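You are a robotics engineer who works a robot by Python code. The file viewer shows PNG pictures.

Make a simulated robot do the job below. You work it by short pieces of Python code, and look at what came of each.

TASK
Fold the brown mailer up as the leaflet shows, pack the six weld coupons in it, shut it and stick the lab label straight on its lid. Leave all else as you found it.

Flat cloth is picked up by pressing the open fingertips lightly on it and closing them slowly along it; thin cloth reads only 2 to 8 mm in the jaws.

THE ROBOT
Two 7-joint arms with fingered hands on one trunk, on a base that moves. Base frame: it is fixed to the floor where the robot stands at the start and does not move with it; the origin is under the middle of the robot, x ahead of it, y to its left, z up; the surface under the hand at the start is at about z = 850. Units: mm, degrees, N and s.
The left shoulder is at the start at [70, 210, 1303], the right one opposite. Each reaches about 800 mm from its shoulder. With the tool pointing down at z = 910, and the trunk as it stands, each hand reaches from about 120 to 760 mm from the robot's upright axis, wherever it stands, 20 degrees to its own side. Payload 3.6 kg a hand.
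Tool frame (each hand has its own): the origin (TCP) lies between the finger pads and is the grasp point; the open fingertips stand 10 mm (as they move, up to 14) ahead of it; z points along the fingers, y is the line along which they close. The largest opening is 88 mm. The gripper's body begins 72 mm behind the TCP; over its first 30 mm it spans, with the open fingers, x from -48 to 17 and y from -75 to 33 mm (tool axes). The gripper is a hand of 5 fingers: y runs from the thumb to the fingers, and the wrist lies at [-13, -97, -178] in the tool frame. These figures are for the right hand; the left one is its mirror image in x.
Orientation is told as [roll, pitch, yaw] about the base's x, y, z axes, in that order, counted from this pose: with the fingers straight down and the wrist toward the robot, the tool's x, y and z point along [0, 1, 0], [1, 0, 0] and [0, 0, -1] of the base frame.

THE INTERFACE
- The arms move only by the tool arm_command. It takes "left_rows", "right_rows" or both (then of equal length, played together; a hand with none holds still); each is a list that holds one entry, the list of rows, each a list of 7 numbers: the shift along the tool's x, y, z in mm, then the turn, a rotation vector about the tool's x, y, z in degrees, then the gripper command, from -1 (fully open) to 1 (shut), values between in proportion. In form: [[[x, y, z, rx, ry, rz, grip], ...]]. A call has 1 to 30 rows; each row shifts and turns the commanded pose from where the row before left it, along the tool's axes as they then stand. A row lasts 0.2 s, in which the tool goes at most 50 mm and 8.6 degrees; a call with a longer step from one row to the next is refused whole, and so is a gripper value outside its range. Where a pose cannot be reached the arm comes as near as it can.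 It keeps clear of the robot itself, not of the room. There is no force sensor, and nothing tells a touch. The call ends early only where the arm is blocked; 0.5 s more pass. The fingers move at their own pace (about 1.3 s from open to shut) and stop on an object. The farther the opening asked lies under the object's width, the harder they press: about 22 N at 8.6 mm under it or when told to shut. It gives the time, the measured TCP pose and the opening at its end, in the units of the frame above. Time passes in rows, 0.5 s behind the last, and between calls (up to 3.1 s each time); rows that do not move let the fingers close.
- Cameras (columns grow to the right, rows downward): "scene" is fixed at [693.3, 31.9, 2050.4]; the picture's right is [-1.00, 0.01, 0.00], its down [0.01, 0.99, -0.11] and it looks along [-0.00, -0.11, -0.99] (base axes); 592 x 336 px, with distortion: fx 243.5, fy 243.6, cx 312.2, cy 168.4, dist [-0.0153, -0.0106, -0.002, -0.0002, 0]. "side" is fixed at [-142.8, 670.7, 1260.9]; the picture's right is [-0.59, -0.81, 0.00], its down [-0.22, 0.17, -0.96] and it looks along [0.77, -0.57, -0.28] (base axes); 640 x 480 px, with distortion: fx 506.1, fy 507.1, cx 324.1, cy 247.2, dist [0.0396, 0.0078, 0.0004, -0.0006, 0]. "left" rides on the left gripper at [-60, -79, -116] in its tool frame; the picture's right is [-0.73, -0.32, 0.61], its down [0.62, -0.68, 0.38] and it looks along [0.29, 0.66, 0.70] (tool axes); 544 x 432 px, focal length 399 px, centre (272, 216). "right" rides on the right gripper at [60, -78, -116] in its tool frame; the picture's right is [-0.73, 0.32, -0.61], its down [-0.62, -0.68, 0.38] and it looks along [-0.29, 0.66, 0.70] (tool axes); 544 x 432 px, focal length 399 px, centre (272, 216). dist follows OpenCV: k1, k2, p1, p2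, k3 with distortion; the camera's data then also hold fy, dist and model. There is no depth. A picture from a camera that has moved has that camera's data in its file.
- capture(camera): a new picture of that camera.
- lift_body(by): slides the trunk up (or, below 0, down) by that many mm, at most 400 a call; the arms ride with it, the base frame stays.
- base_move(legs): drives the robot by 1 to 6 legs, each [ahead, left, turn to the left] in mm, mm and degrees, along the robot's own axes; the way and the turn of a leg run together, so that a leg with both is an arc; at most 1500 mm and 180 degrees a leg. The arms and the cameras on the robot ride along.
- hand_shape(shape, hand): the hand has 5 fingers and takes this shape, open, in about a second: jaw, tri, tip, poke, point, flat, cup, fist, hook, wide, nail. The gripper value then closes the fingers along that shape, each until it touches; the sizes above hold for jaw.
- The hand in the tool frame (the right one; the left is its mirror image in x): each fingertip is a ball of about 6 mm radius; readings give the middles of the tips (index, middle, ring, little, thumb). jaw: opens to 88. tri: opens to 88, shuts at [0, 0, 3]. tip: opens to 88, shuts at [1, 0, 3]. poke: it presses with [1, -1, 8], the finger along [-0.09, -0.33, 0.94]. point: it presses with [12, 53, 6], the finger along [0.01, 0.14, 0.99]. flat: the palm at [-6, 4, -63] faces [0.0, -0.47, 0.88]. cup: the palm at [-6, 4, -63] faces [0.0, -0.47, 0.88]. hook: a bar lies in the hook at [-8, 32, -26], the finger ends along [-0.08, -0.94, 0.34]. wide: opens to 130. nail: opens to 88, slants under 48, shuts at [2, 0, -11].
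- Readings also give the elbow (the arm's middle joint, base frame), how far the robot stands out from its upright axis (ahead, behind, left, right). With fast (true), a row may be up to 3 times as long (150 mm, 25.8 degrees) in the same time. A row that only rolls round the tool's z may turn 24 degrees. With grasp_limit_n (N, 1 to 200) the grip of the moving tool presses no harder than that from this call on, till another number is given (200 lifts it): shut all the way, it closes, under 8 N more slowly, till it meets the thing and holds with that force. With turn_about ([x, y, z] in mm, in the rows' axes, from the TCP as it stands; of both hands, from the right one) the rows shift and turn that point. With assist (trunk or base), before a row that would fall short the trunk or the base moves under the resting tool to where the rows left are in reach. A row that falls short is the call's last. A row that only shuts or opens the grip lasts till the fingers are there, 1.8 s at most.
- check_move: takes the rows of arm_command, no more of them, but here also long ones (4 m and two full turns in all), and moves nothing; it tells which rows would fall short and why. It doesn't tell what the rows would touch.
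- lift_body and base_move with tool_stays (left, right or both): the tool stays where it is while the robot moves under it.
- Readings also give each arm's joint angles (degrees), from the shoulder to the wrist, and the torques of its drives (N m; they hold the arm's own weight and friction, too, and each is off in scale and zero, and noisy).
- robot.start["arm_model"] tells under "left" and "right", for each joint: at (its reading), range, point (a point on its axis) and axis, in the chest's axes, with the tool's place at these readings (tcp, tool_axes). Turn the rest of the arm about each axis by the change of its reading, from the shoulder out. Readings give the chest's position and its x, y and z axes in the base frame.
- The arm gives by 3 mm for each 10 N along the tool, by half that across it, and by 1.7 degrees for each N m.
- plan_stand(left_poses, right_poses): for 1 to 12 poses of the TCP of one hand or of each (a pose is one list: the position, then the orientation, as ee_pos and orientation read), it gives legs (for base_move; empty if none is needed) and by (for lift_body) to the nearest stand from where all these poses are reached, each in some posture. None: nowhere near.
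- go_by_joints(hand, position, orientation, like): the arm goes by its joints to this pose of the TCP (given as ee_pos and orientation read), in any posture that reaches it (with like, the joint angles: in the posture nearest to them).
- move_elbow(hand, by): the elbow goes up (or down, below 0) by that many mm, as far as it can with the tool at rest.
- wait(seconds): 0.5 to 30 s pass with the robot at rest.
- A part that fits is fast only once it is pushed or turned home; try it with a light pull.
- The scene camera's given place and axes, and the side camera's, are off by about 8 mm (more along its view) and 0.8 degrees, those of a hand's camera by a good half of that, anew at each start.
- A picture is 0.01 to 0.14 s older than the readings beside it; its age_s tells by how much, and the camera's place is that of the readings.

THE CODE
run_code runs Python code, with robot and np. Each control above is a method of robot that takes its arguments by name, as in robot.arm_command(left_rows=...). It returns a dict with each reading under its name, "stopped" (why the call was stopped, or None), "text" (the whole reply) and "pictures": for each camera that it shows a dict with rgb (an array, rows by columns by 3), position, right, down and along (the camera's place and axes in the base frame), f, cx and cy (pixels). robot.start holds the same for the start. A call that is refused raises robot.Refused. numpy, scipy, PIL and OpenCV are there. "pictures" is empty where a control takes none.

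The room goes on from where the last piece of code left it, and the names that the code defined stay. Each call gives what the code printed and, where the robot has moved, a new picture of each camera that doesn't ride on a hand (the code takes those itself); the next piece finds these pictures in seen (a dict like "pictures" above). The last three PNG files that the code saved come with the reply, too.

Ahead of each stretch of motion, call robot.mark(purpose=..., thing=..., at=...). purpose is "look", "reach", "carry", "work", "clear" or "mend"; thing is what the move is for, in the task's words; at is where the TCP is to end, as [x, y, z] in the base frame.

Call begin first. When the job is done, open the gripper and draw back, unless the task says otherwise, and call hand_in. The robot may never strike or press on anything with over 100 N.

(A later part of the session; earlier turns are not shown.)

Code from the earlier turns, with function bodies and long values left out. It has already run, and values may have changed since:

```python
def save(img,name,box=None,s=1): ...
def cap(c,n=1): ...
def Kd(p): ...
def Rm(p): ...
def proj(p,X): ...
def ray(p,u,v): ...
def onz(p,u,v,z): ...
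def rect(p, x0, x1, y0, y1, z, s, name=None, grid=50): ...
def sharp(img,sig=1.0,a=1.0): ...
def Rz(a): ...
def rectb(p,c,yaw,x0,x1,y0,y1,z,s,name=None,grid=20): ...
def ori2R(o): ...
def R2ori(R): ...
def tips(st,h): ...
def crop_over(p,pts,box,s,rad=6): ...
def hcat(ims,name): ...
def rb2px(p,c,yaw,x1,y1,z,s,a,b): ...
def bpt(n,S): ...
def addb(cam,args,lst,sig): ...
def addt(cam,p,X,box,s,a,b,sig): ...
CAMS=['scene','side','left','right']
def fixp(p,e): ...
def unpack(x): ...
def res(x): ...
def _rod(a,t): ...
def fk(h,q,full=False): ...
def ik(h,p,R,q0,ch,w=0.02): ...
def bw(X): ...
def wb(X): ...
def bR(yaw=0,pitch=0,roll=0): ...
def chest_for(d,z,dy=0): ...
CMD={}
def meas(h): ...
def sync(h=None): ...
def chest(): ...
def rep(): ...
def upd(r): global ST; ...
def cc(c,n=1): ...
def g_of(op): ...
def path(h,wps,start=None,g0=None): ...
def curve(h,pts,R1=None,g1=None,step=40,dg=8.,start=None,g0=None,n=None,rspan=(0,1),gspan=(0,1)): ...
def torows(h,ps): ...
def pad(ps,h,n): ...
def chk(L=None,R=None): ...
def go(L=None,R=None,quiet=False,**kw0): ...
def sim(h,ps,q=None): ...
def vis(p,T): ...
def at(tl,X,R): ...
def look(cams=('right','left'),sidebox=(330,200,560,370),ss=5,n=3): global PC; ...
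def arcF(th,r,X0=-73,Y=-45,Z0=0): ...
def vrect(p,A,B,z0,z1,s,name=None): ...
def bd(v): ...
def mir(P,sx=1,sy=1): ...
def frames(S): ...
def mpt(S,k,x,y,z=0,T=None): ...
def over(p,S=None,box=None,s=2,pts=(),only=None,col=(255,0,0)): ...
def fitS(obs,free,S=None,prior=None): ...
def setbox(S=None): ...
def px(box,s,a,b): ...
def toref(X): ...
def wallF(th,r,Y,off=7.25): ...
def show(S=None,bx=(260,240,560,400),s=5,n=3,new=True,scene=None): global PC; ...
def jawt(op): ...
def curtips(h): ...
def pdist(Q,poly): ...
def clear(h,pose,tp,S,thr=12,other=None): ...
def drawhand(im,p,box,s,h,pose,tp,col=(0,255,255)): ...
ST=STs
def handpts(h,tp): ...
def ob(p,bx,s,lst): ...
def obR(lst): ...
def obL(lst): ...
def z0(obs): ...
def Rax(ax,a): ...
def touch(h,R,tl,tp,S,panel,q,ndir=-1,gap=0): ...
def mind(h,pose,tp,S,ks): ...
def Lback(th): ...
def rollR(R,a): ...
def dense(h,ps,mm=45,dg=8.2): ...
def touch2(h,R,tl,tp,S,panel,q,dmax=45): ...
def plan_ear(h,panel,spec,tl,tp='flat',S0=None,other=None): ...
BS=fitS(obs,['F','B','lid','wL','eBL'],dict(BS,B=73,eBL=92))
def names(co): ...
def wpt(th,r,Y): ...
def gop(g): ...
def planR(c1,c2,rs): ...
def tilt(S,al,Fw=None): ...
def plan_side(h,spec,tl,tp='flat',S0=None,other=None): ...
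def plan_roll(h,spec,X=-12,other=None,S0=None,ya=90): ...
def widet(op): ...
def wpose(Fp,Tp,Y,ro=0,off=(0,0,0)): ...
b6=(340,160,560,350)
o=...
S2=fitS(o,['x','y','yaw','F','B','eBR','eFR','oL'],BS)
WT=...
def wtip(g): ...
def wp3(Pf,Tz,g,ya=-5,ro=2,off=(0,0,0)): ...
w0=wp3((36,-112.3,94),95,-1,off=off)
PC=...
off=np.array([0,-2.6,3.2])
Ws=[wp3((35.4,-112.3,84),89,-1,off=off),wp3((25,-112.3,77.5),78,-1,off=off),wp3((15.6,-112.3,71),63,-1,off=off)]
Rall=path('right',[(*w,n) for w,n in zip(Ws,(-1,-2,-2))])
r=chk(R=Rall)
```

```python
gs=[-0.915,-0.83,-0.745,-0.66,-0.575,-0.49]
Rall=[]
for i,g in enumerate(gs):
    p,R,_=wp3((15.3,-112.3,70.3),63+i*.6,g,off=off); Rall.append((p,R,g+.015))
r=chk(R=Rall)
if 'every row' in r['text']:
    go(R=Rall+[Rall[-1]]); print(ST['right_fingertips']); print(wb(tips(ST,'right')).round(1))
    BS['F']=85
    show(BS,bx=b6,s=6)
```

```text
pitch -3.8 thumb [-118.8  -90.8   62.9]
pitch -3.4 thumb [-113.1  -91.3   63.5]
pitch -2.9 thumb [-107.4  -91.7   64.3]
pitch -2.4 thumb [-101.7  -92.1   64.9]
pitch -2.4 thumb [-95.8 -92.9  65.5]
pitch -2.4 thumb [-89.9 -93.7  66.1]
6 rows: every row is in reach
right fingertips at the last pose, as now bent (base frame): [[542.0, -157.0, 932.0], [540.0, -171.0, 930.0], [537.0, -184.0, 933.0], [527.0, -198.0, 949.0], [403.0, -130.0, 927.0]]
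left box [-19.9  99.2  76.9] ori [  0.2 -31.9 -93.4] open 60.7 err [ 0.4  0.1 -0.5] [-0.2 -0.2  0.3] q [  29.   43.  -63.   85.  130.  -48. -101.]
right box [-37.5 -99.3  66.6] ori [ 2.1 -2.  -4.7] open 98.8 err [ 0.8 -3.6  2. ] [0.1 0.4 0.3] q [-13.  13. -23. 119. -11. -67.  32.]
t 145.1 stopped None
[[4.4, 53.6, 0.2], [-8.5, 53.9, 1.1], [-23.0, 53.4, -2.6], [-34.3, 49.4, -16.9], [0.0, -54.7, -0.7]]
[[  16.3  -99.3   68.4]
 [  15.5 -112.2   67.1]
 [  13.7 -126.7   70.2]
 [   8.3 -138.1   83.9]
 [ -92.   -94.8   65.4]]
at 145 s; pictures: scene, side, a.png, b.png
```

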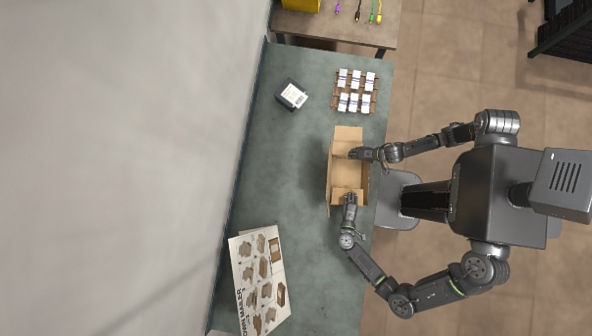

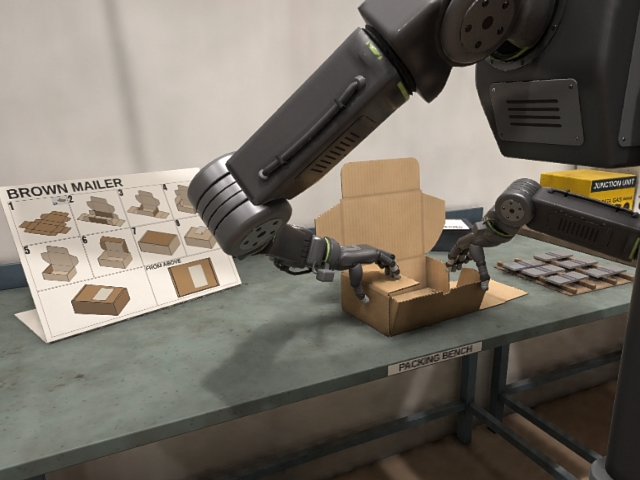

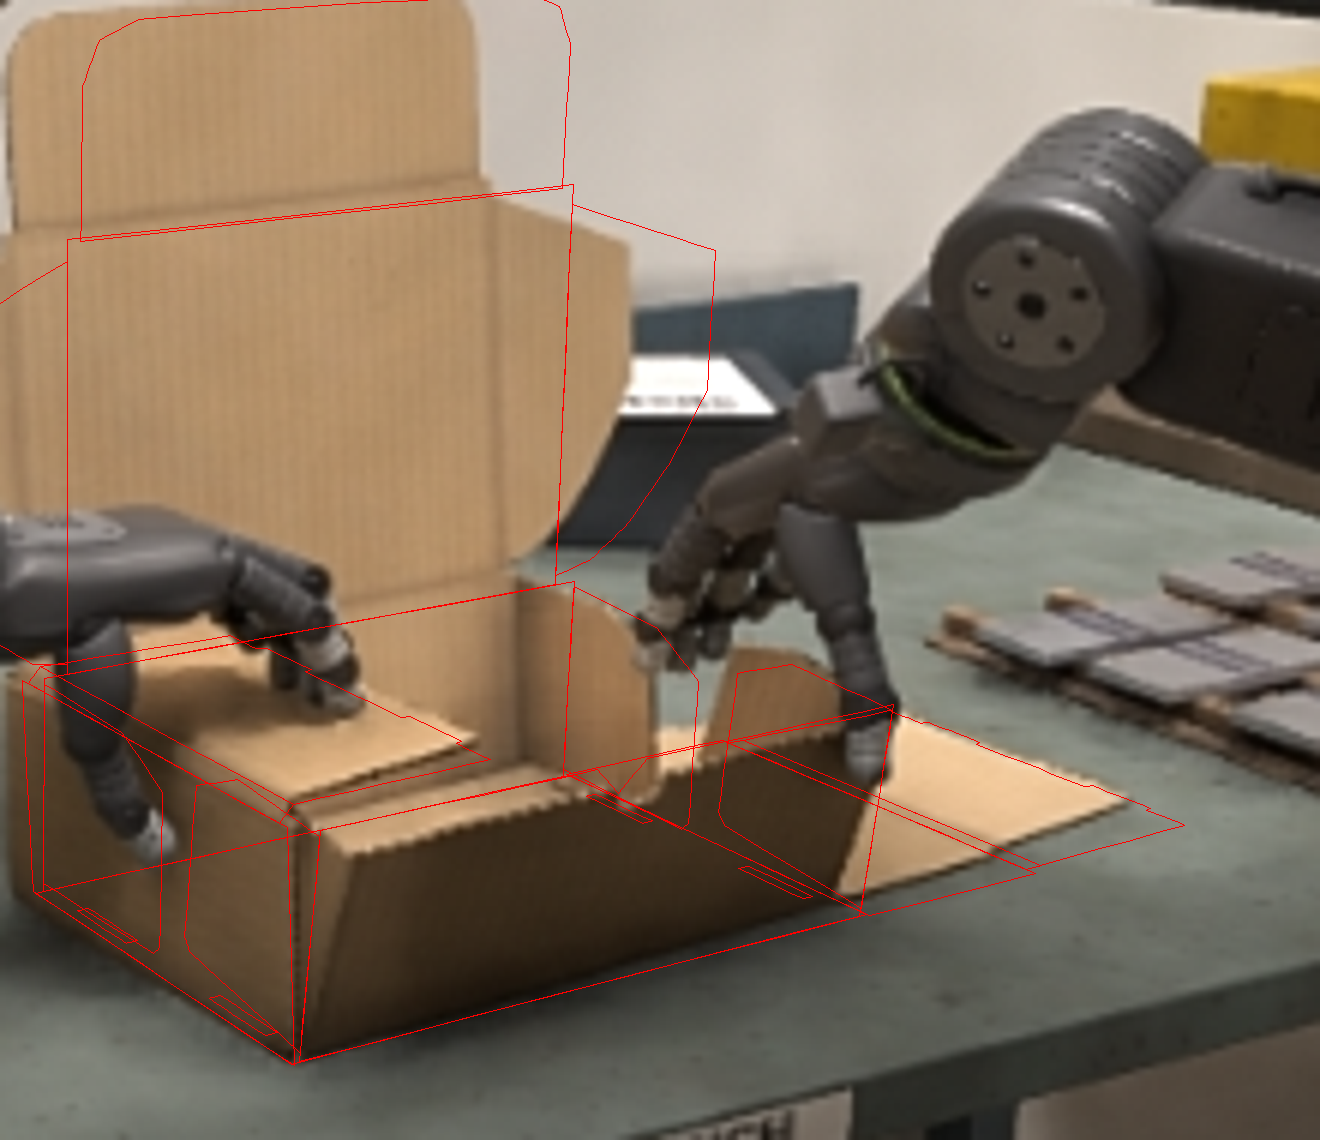

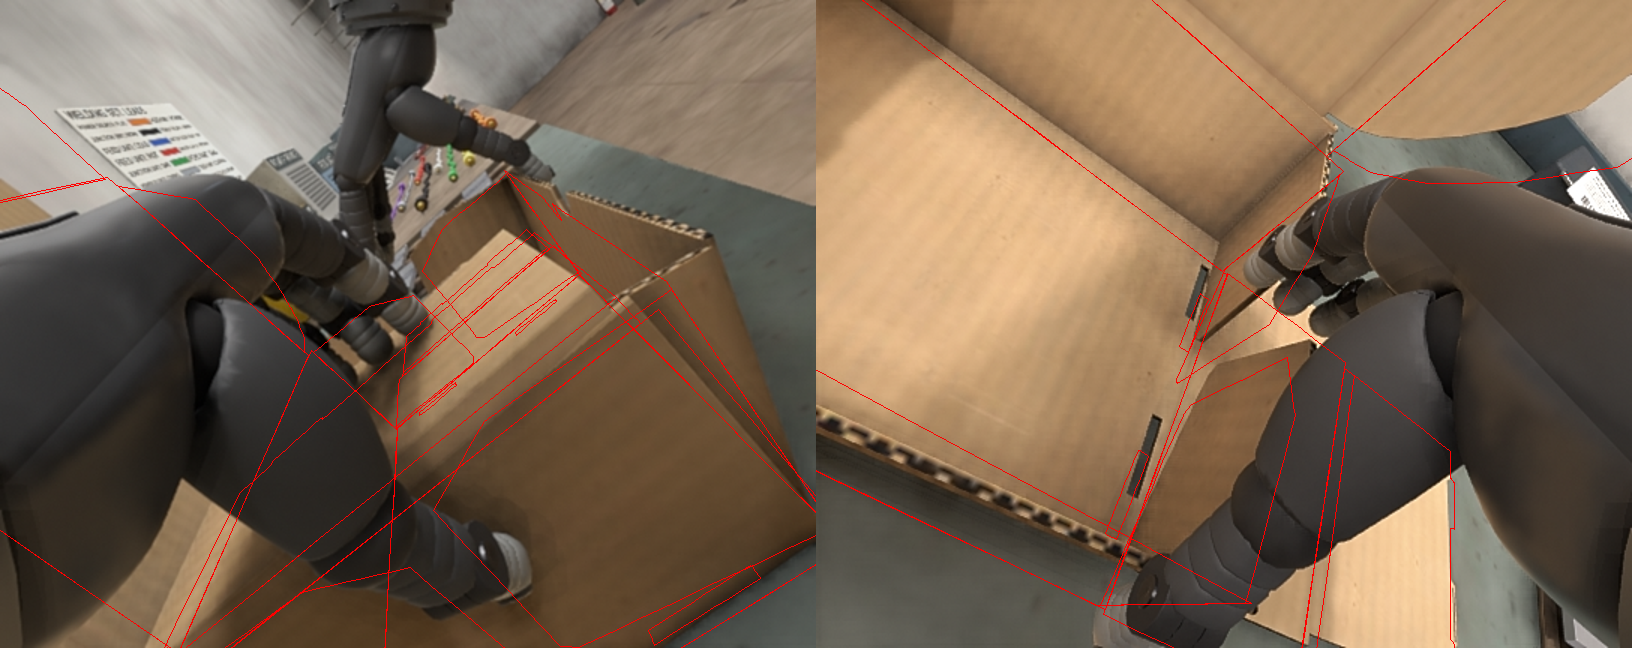

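```python
o=z0(ob(PC['side'],b6,6,[('F',(-153,115),345,853),('base',(-75.5,-115),836,895),('iR',(-70.6,-278.5),1128,797),('B',(153,-115),515,573),('wR',(271.5,-175.3),627,243),('eFR',(-135.7,-186.7),731,648),('base',(75.5,-115),527,762),('oL',(-77,118),298,1060),('oL',(77,118),12,888),('lid',(301,-106),487,177)])+obR([('base',(75.5,-115),1218,243),('base',(-24.5,-111.2),1157,417),('base',(-55.5,-111.2),1134,497),('base',(55.5,-111.2),1204,267),('base',(24.5,-111.2),1190,319),('eBR',(80,-186.7),1203,341),('eFR',(-135.7,-186.7),1312,344)])+obL([('F',(-153,115),714,240)]))
S2=fitS(o,['x','y','yaw','F','B','eBR','eFR'],BS); BS.update(S2); setbox(); rep()
print(wb(tips(ST,'right')).round(1)); print(wb(tips(ST,'left')).round(1))
show(BS,bx=b6,s=6,new=False,scene=(300,110,400,220))
```

```text
{'x': np.float64(-0.5), 'y': np.float64(-39.9), 'yaw': np.float64(6.1), 'F': np.float64(75.0), 'B': np.float64(82.7), 'eBR': np.float64(90.8), 'eFR': np.float64(88.6)} res [ 2.7 -0.7 -0.4  0.5  0.5  0.6  0.2 -0.7 -1.4 -0.7  0.5 -1.  -0.5  0.9  1.1  0.4  1.1  1.1 -1.5  0.3  1.4 -0.2  0.5  0.7 -0.5 -0.4  0.4  0.4 -0.9 -0.1 -0.7
  3.   0.7 -5.4  0.4  0.8]
left box [-21.5  99.7  76.9] ori [  0.2 -31.9 -97.1] open 60.7 err [ 0.4  0.1 -0.5] [-0.2 -0.1  0.3] q [  29.   43.  -63.   85.  130.  -48. -101.]
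right box [-51.9 -97.2  66.6] ori [ 2.1 -2.  -8.4] open 98.8 err [ 0.5 -3.6  2. ] [0.2 0.4 0.3] q [-13.  13. -23. 119. -11. -67.  32.]
t 145.1 stopped None
[[   1.8 -100.7   68.4]
 [   0.2 -113.5   67.1]
 [  -2.5 -127.8   70.2]
 [  -8.7 -138.9   83.9]
 [-106.   -89.2   65.4]]
[[-30.6  66.9  93.7]
 [-17.1  65.8  94.3]
 [ -2.2  67.9  94.6]
 [ 11.4  72.  103.6]
 [-17.1 132.1  53.9]]
at 145 s; pictures: a.png, b.png, c.png
```

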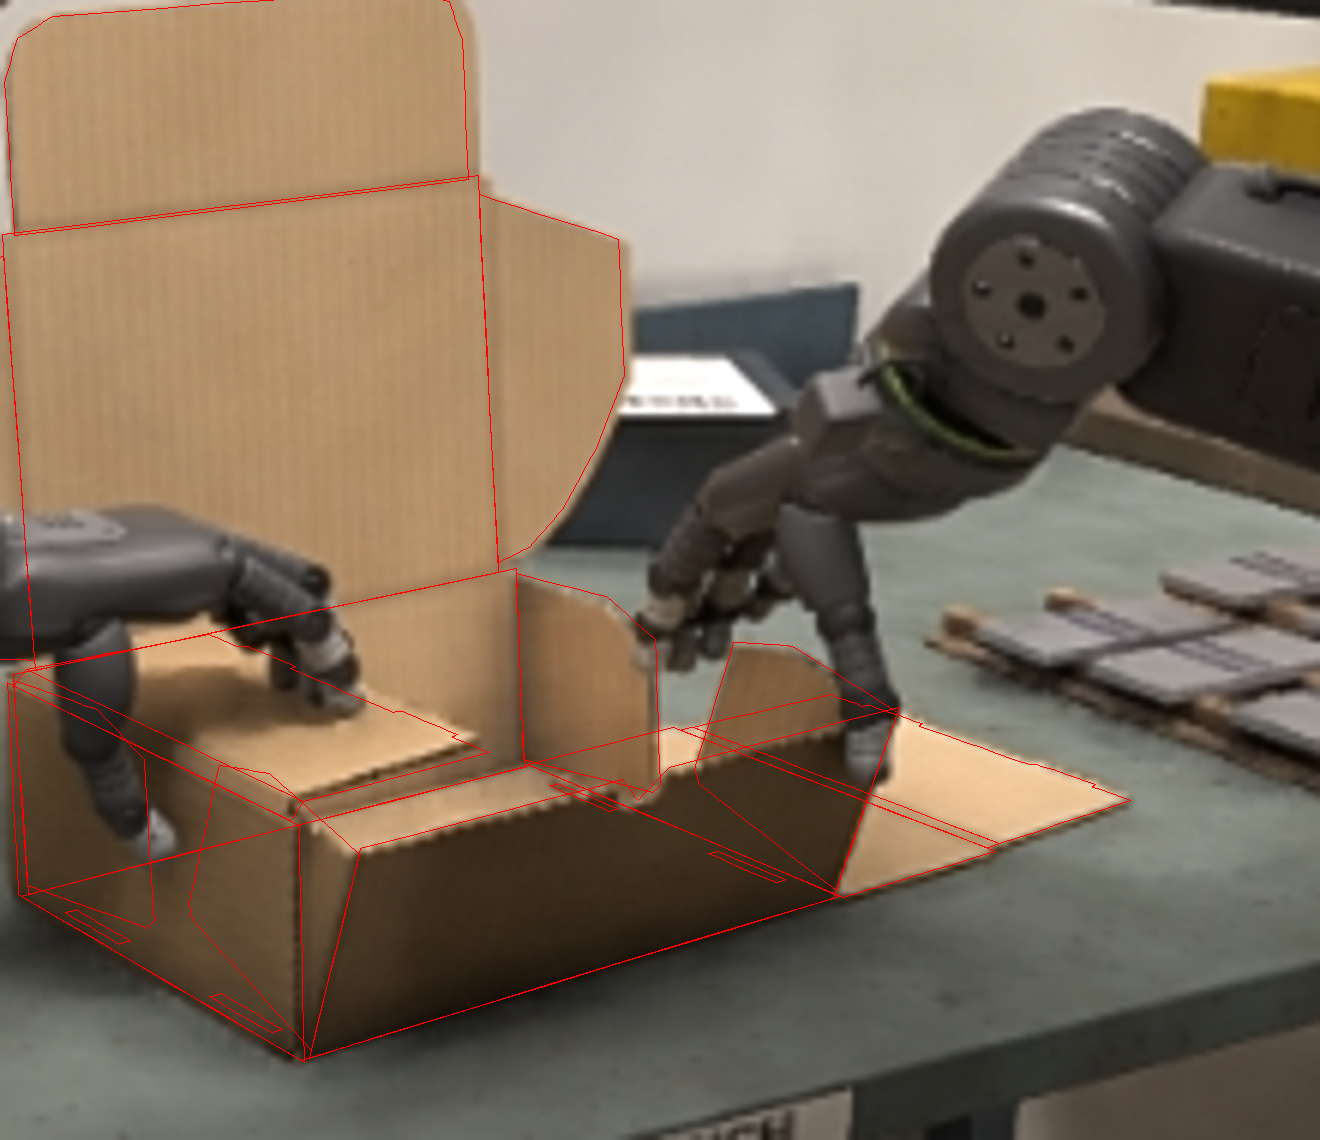

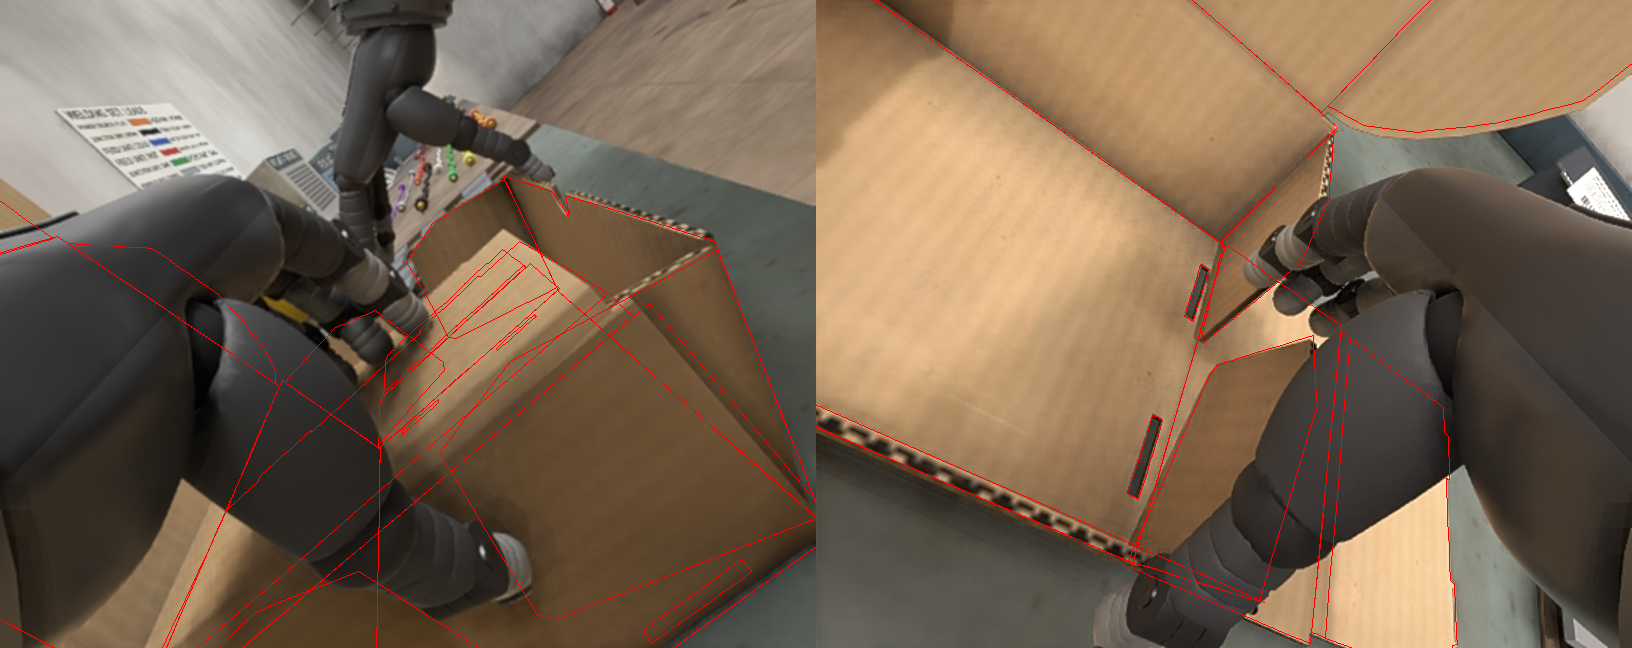

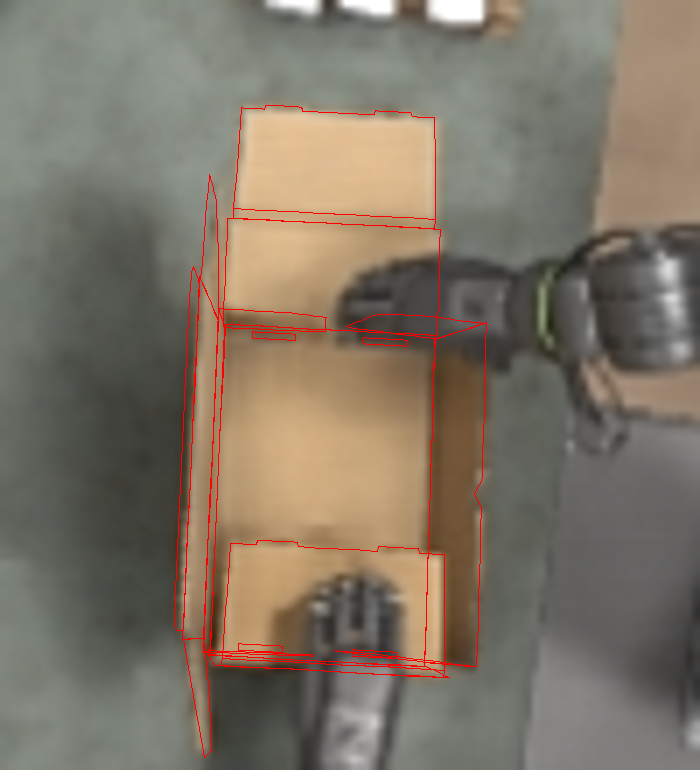

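```python
BS['B']=83.3
off=np.array([0,-3,2.])
w0=wp3((29,-114.3,90),84,-1,off=off)
p,R=CMD['right']
Rall=path('right',[(p+bd((-1,0,14)),R,-0.62,-1),(p+bd((1,-.5,17)),R,-0.8,-1),(*w0,-2)]); Rall+=[Rall[-1]]
r=chk(R=Rall)
if 'every row' in r['text']:
    go(R=Rall); print(ST['right_fingertips']); print(wb(tips(ST,'right')).round(1))
    PC={c:cc(c,3) for c in CAMS}; pts=list(tips(ST,'right'))
    over(PC['side'],BS,box=(400,225,515,320),s=10,pts=pts).save('a.png')
    over(PC['right'],BS,box=(200,60,400,290),s=5,pts=pts).save('b.png')
```

```text
pitch -3.4 thumb [-110.9  -92.4   83.9]
5 rows: every row is in reach
right fingertips at the last pose, as now bent (base frame): [[539.0, -152.0, 929.0], [538.0, -166.0, 927.0], [535.0, -180.0, 930.0], [527.0, -191.0, 944.0], [432.0, -140.0, 924.0]]
left box [-21.4  99.6  76.9] ori [  0.2 -31.9 -97.1] open 60.7 err [ 0.5  0.  -0.5] [-0.2 -0.1  0.3] q [  29.   43.  -63.   85.  130.  -48. -101.]
right box [-39.4 -98.7  75.3] ori [ 2.3 -3.4 -4.9] open 129.6 err [ 0.5 -3.5  2.1] [ 0.3 -0.   0.1] q [-10.  15. -23. 119.  -8. -66.  29.]
t 147.5 stopped None
[[4.7, 70.3, -12.4], [-8.9, 71.1, -10.4], [-23.7, 70.9, -14.5], [-38.4, 66.3, -32.1], [0.6, -71.3, -13.0]]
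[[  30.1 -100.5   92. ]
 [  29.9 -114.    89.5]
 [  28.2 -128.9   93. ]
 [  21.3 -143.7  109.7]
 [-111.1  -92.4   84.1]]
at 147 s; pictures: scene, side, a.png, b.png
```

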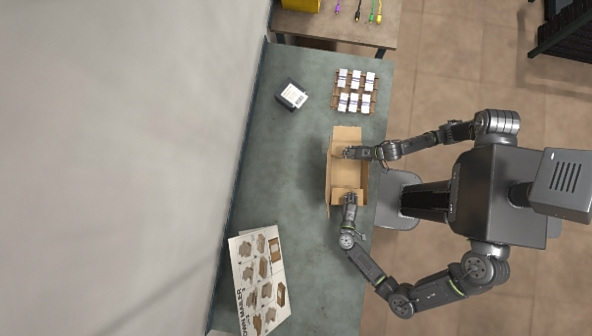

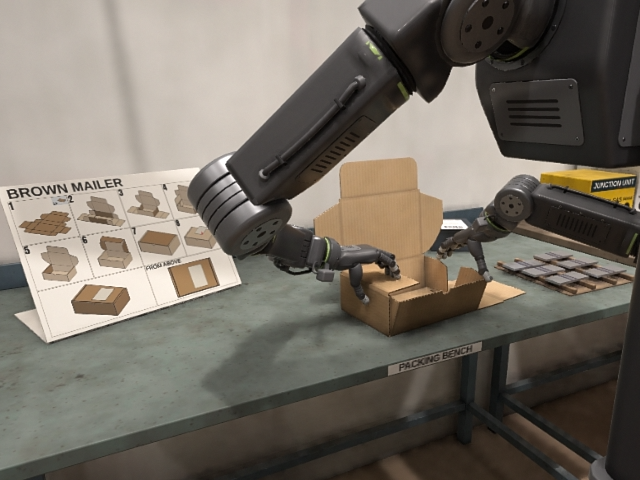

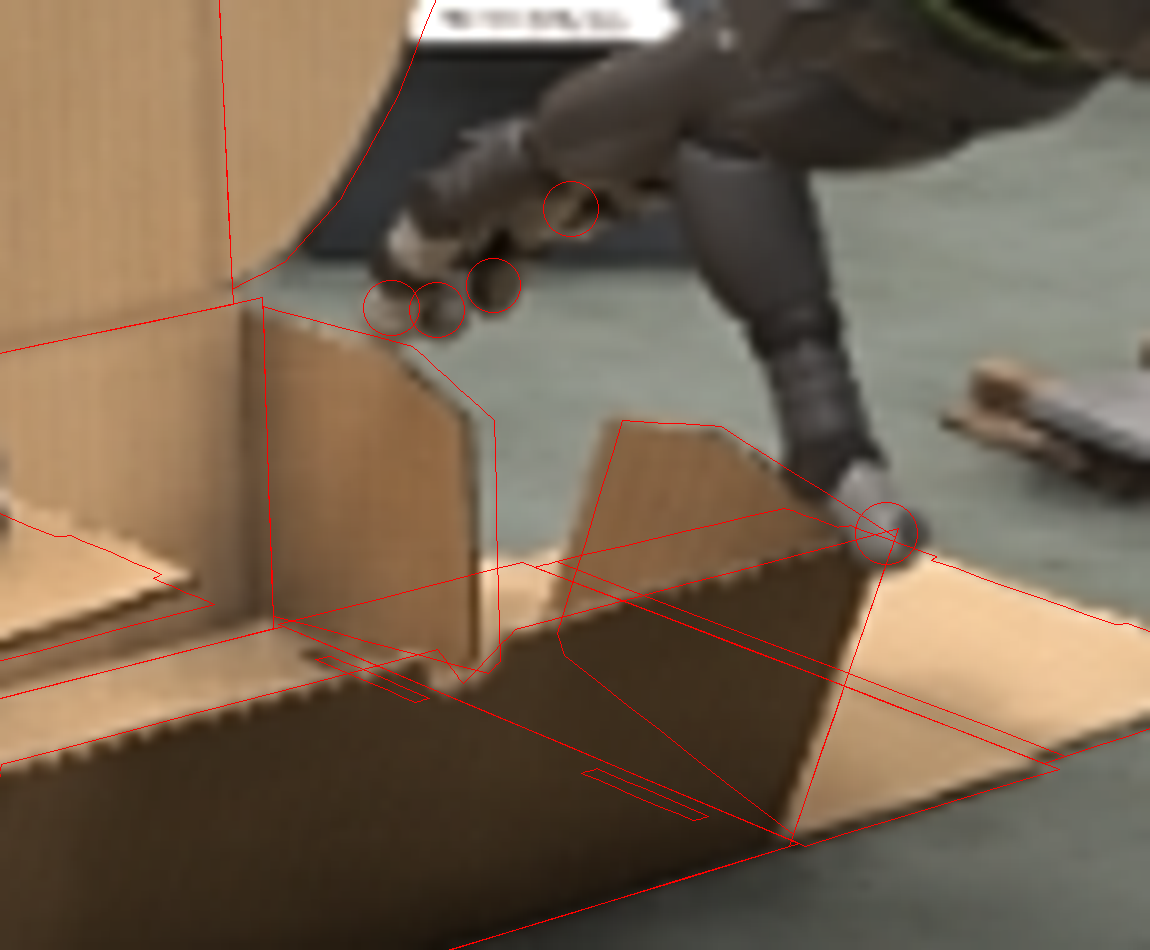

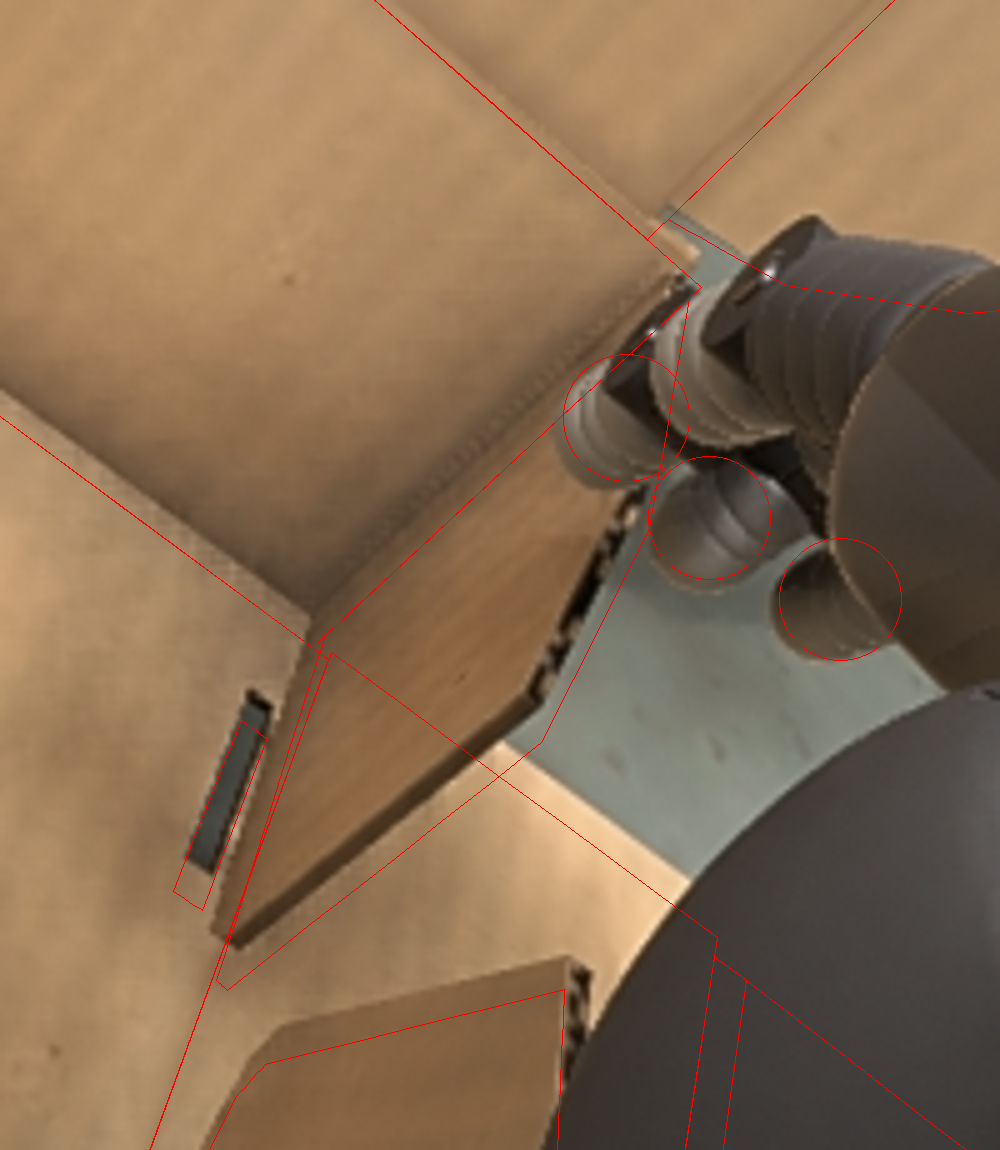

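```python
o=z0(ob(PC['right'],(200,60,400,290),5,[('base',(75.5,-115),313,615),('base',(55.5,-111.2),260,697),('base',(24.5,-111.2),200,868),('eBR',(80,-186.7),226,941),('eBR',(135.7,-186.7),534,702),('eFR',(-135.7,-186.7),578,964),('B',(153,-115),697,255)])+ob(PC['side'],(400,225,515,320),10,[('base',(-75.5,-115),781,838),('B',(153,-115),243,300),('eBR',(135.7,-186.7),468,412)])+ob(PC['side'],b6,6,[('oL',(-77,118),298,1060),('oL',(77,118),12,888)]))
S2=fitS(o,['x','y','yaw','B','eBR','eFR'],BS); BS.update(S2); setbox(); rep()
print(wb(tips(ST,'right')).round(1)); print('bevel pt',wb(mpt(BS,'eBR',145.3,-168.5)))
over(PC['right'],BS,box=(200,60,400,290),s=5,pts=pts).save('b.png')
```

```text
{'x': np.float64(3.2), 'y': np.float64(-39.0), 'yaw': np.float64(6.8), 'B': np.float64(83.4), 'eBR': np.float64(91.7), 'eFR': np.float64(87.6)} res [ 0.2  0.5 -0.5  0.3 -1.  -0.1 -1.5  3.1  0.8 -0.8  1.1 -3.1  0.2  0.4 -1.  -0.  -0.1 -0.6  0.3  0.4  0.5 -0.2 -0.   0.9]
left box [-24.   99.5  76.9] ori [  0.2 -31.9 -97.8] open 60.7 err [ 0.5  0.  -0.5] [-0.2 -0.1  0.3] q [  29.   43.  -63.   85.  130.  -48. -101.]
right box [-44.4 -98.5  75.3] ori [ 2.3 -3.4 -5.6] open 129.6 err [ 0.4 -3.5  2.1] [ 0.3 -0.   0.1] q [-10.  15. -23. 119.  -8. -66.  29.]
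t 147.5 stopped None
[[  25.1 -101.2   92. ]
 [  24.7 -114.7   89.5]
 [  22.8 -129.6   93. ]
 [  15.7 -144.3  109.7]
 [-116.   -91.4   84.1]]
bevel pt [  30.4 -113.4   76.8]
at 147 s; pictures: b.png
```

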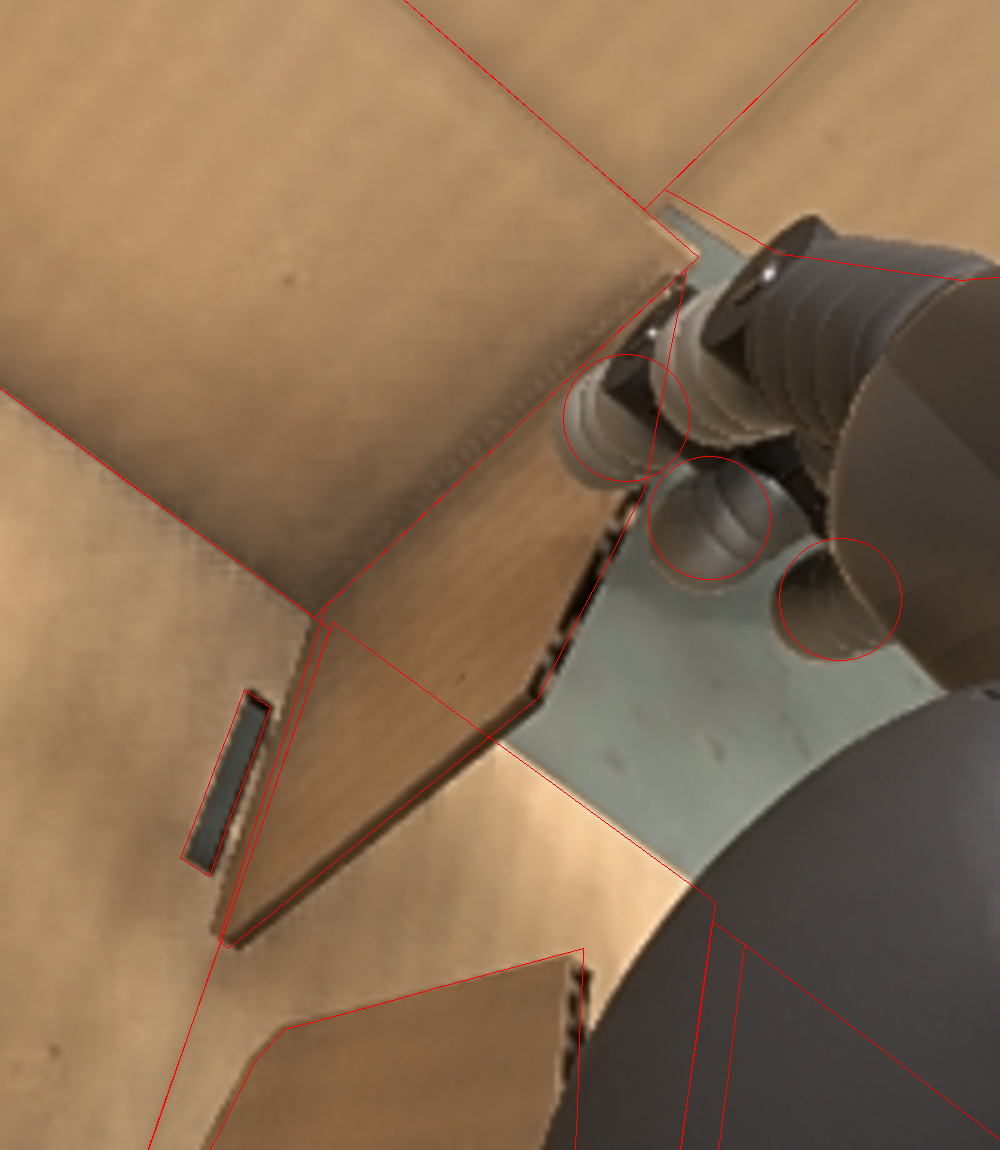

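```python
WT={-1:([-9.2,71,-10.8],[0,-70.8,-13]),-0.66:([-9.3,60.4,-3.8],[0.2,-60.5,-4.5]),-0.475:([-9,53.9,1],[0,-54,-.5]),-0.354:([-9,50,2.5],[0,-49.5,1.2]),0:([-9,38,4],[0,-36,3])}
off=np.array([.5,-3.3,3.4])
Ws=[wp3((41,-113.7,87),87,-1,off=off),wp3((39.5,-113.7,82),84,-1,off=off),wp3((32,-113.7,77),76,-1,off=off),wp3((27,-113.7,72.5),68,-1,off=off)]
Rall=path('right',[(*w,n) for w,n in zip(Ws,(-1,-1,-1,-2))])
r=chk(R=Rall)
if 'every row' in r['text']:
    go(R=Rall); print(ST['right_fingertips']); print(wb(tips(ST,'right')).round(1))
    BS['B']=91
    show(BS,bx=b6,s=6)
```

```text
pitch -1.0 thumb [-99.5 -92.3  87. ]
pitch -0.2 thumb [-101.   -92.3   84. ]
pitch -1.4 thumb [-108.5  -92.3   76.1]
pitch -2.8 thumb [-113.4  -92.3   68.1]
5 rows: every row is in reach
right fingertips at the last pose, as now bent (base frame): [[557.0, -154.0, 923.0], [556.0, -168.0, 922.0], [554.0, -182.0, 924.0], [545.0, -197.0, 942.0], [417.0, -138.0, 917.0]]
left box [-24.4  99.9  77. ] ori [  0.2 -31.9 -97.8] open 60.7 err [ 0.   0.4 -0.4] [-0.2 -0.1  0.3] q [  29.   43.  -63.   84.  130.  -48. -101.]
right box [-41.5 -95.9  61.8] ori [ 2.4 -2.8 -4.9] open 130.3 err [ 1.3 -1.1  6.6] [ 0.4 -0.   0.1] q [-10.  14. -23. 116.  -7. -64.  29.]
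t 149.0 stopped None
[[4.7, 70.3, -12.4], [-8.7, 73.3, -12.6], [-23.7, 70.9, -14.5], [-38.4, 66.3, -32.1], [0.6, -71.3, -13.0]]
[[  28.2  -97.7   77.8]
 [  30.1 -111.3   77.6]
 [  26.3 -126.1   78.7]
 [  19.6 -141.    95.5]
 [-113.1  -89.6   71.3]]
at 149 s; pictures: scene, side, a.png, b.png
```

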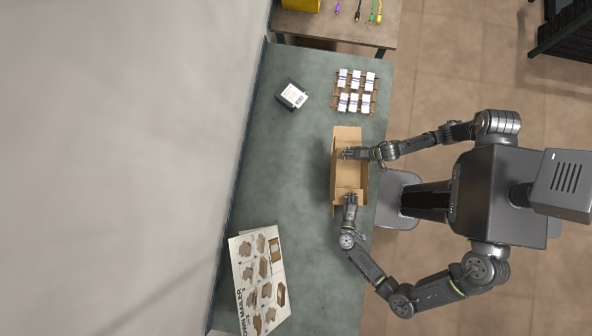

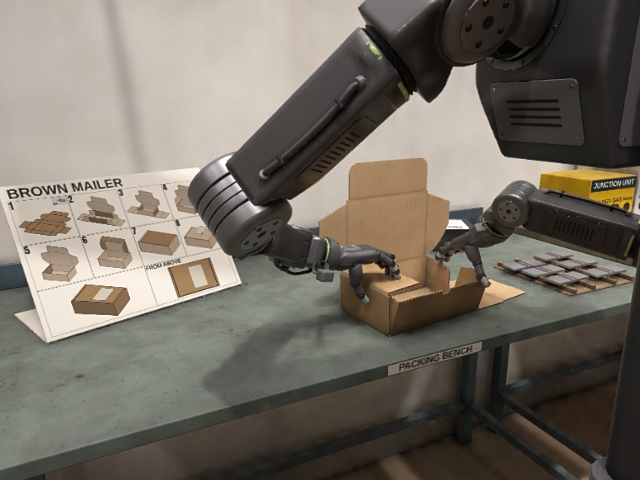

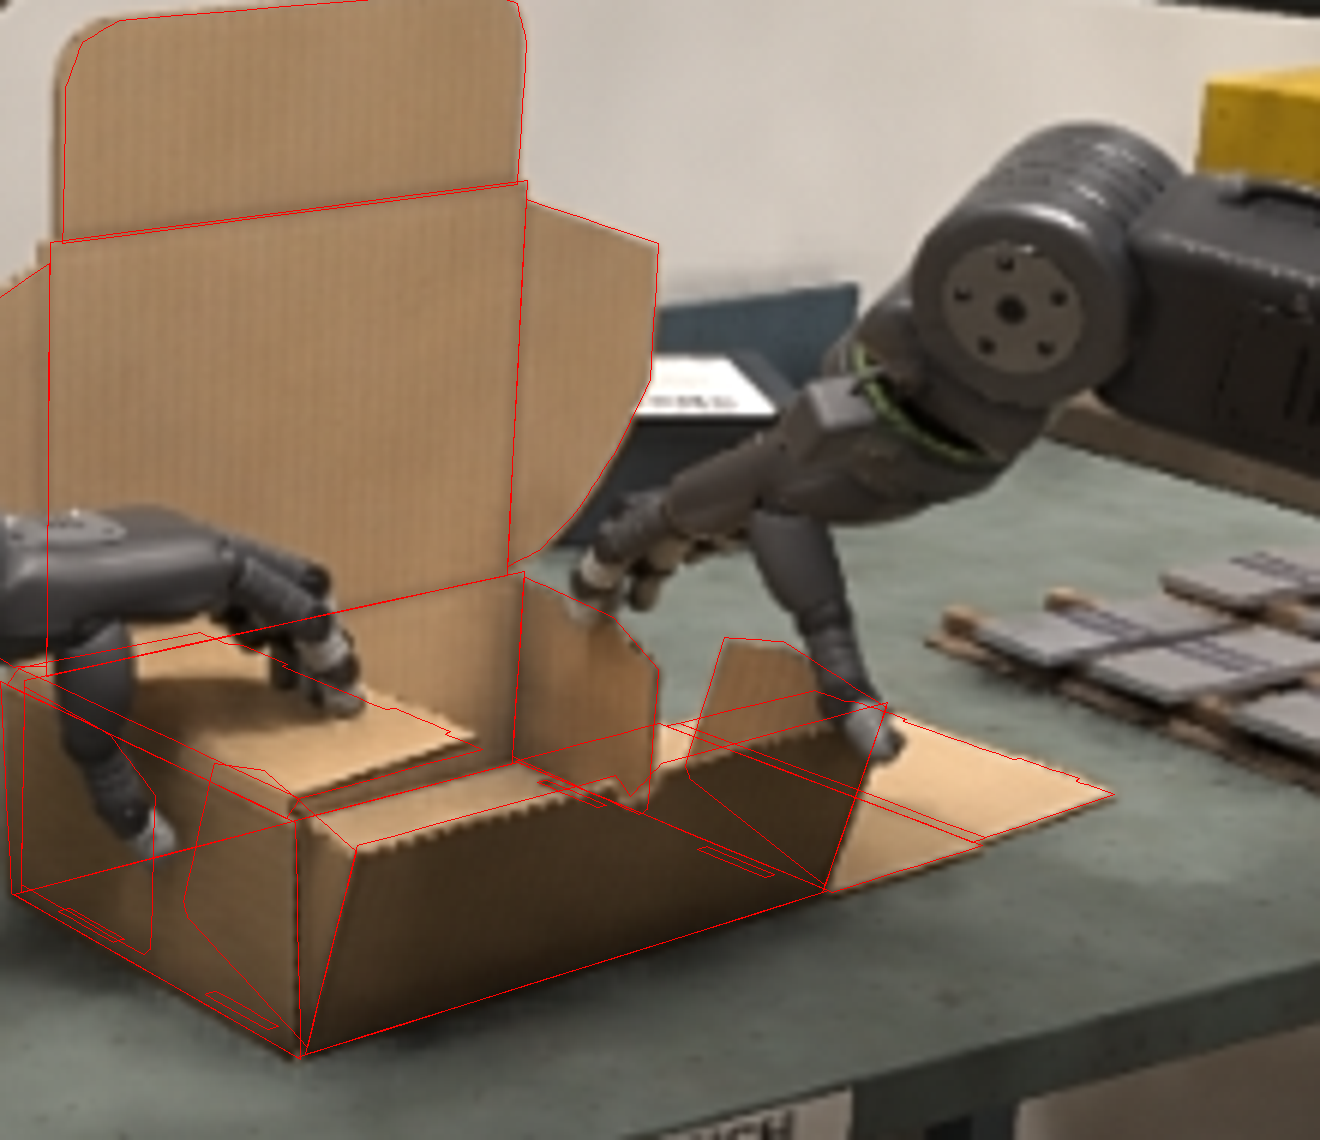

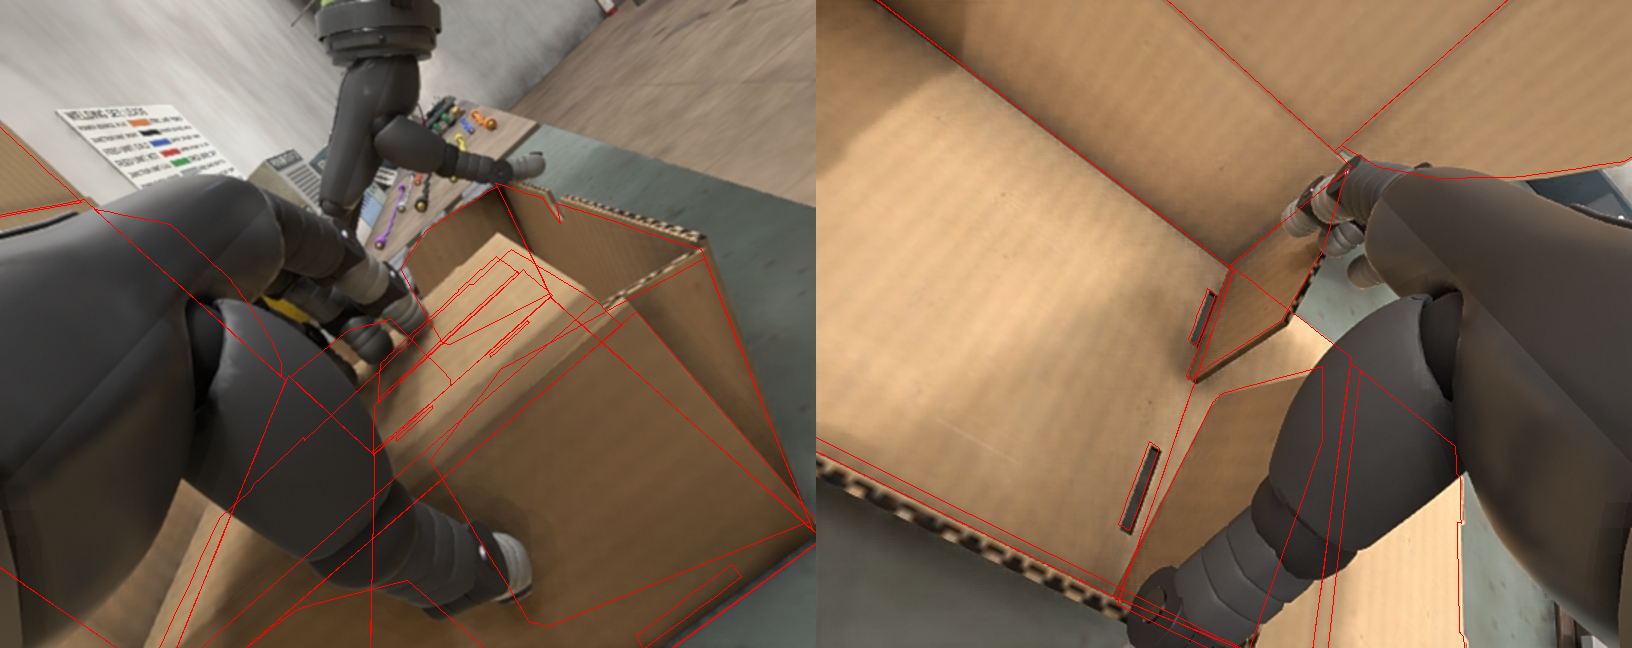

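```python
gs=np.linspace(-1,-0.57,7)[1:]
Rall=[]
for i,g in enumerate(gs):
    p,R,_=wp3((27,-114.5,72.5),66+i*.4,g,off=off); Rall.append((p,R,g+.01))
r=chk(R=Rall)
if 'every row' in r['text']:
    go(R=Rall+[Rall[-1]]); print(ST['right_fingertips']); print(wb(tips(ST,'right')).round(1))
    BS['F']=88; BS['B']=90.3
    show(BS,bx=b6,s=6)
```

```text
pitch -3.6 thumb [-108.9  -93.4   66.1]
pitch -3.4 thumb [-104.6  -93.7   66.5]
pitch -3.2 thumb [-100.2  -94.    66.9]
pitch -3.0 thumb [-95.8 -94.3  67.3]
pitch -2.9 thumb [-91.2 -94.7  67.6]
pitch -3.0 thumb [-86.3 -95.3  67.9]
6 rows: every row is in reach
right fingertips at the last pose, as now bent (base frame): [[570.0, -157.0, 933.0], [572.0, -171.0, 934.0], [567.0, -185.0, 934.0], [558.0, -200.0, 952.0], [430.0, -141.0, 927.0]]
left box [-24.1  99.7  77.1] ori [  0.2 -31.9 -97.8] open 60.7 err [ 0.4  0.2 -0.3] [-0.2 -0.1  0.3] q [  29.   43.  -63.   85.  130.  -48. -101.]
right box [-29.4 -99.7  67.2] ori [ 2.3 -2.8 -4.8] open 117.9 err [ 0.2 -2.7  2.2] [0.3 0.2 0.2] q [ -8.  14. -23. 115.  -6. -66.  28.]
t 151.2 stopped None
[[4.7, 63.2, -6.7], [-8.6, 64.9, -6.6], [-23.6, 62.1, -5.6], [-36.5, 58.5, -22.9], [0.4, -61.1, -5.3]]
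[[  33.5 -100.6   77.2]
 [  34.1 -114.    76.6]
 [  30.1 -128.7   74.9]
 [  24.6 -141.8   91.4]
 [ -90.5  -94.4   69.5]]
at 153 s; pictures: scene, side, a.png, b.png
```

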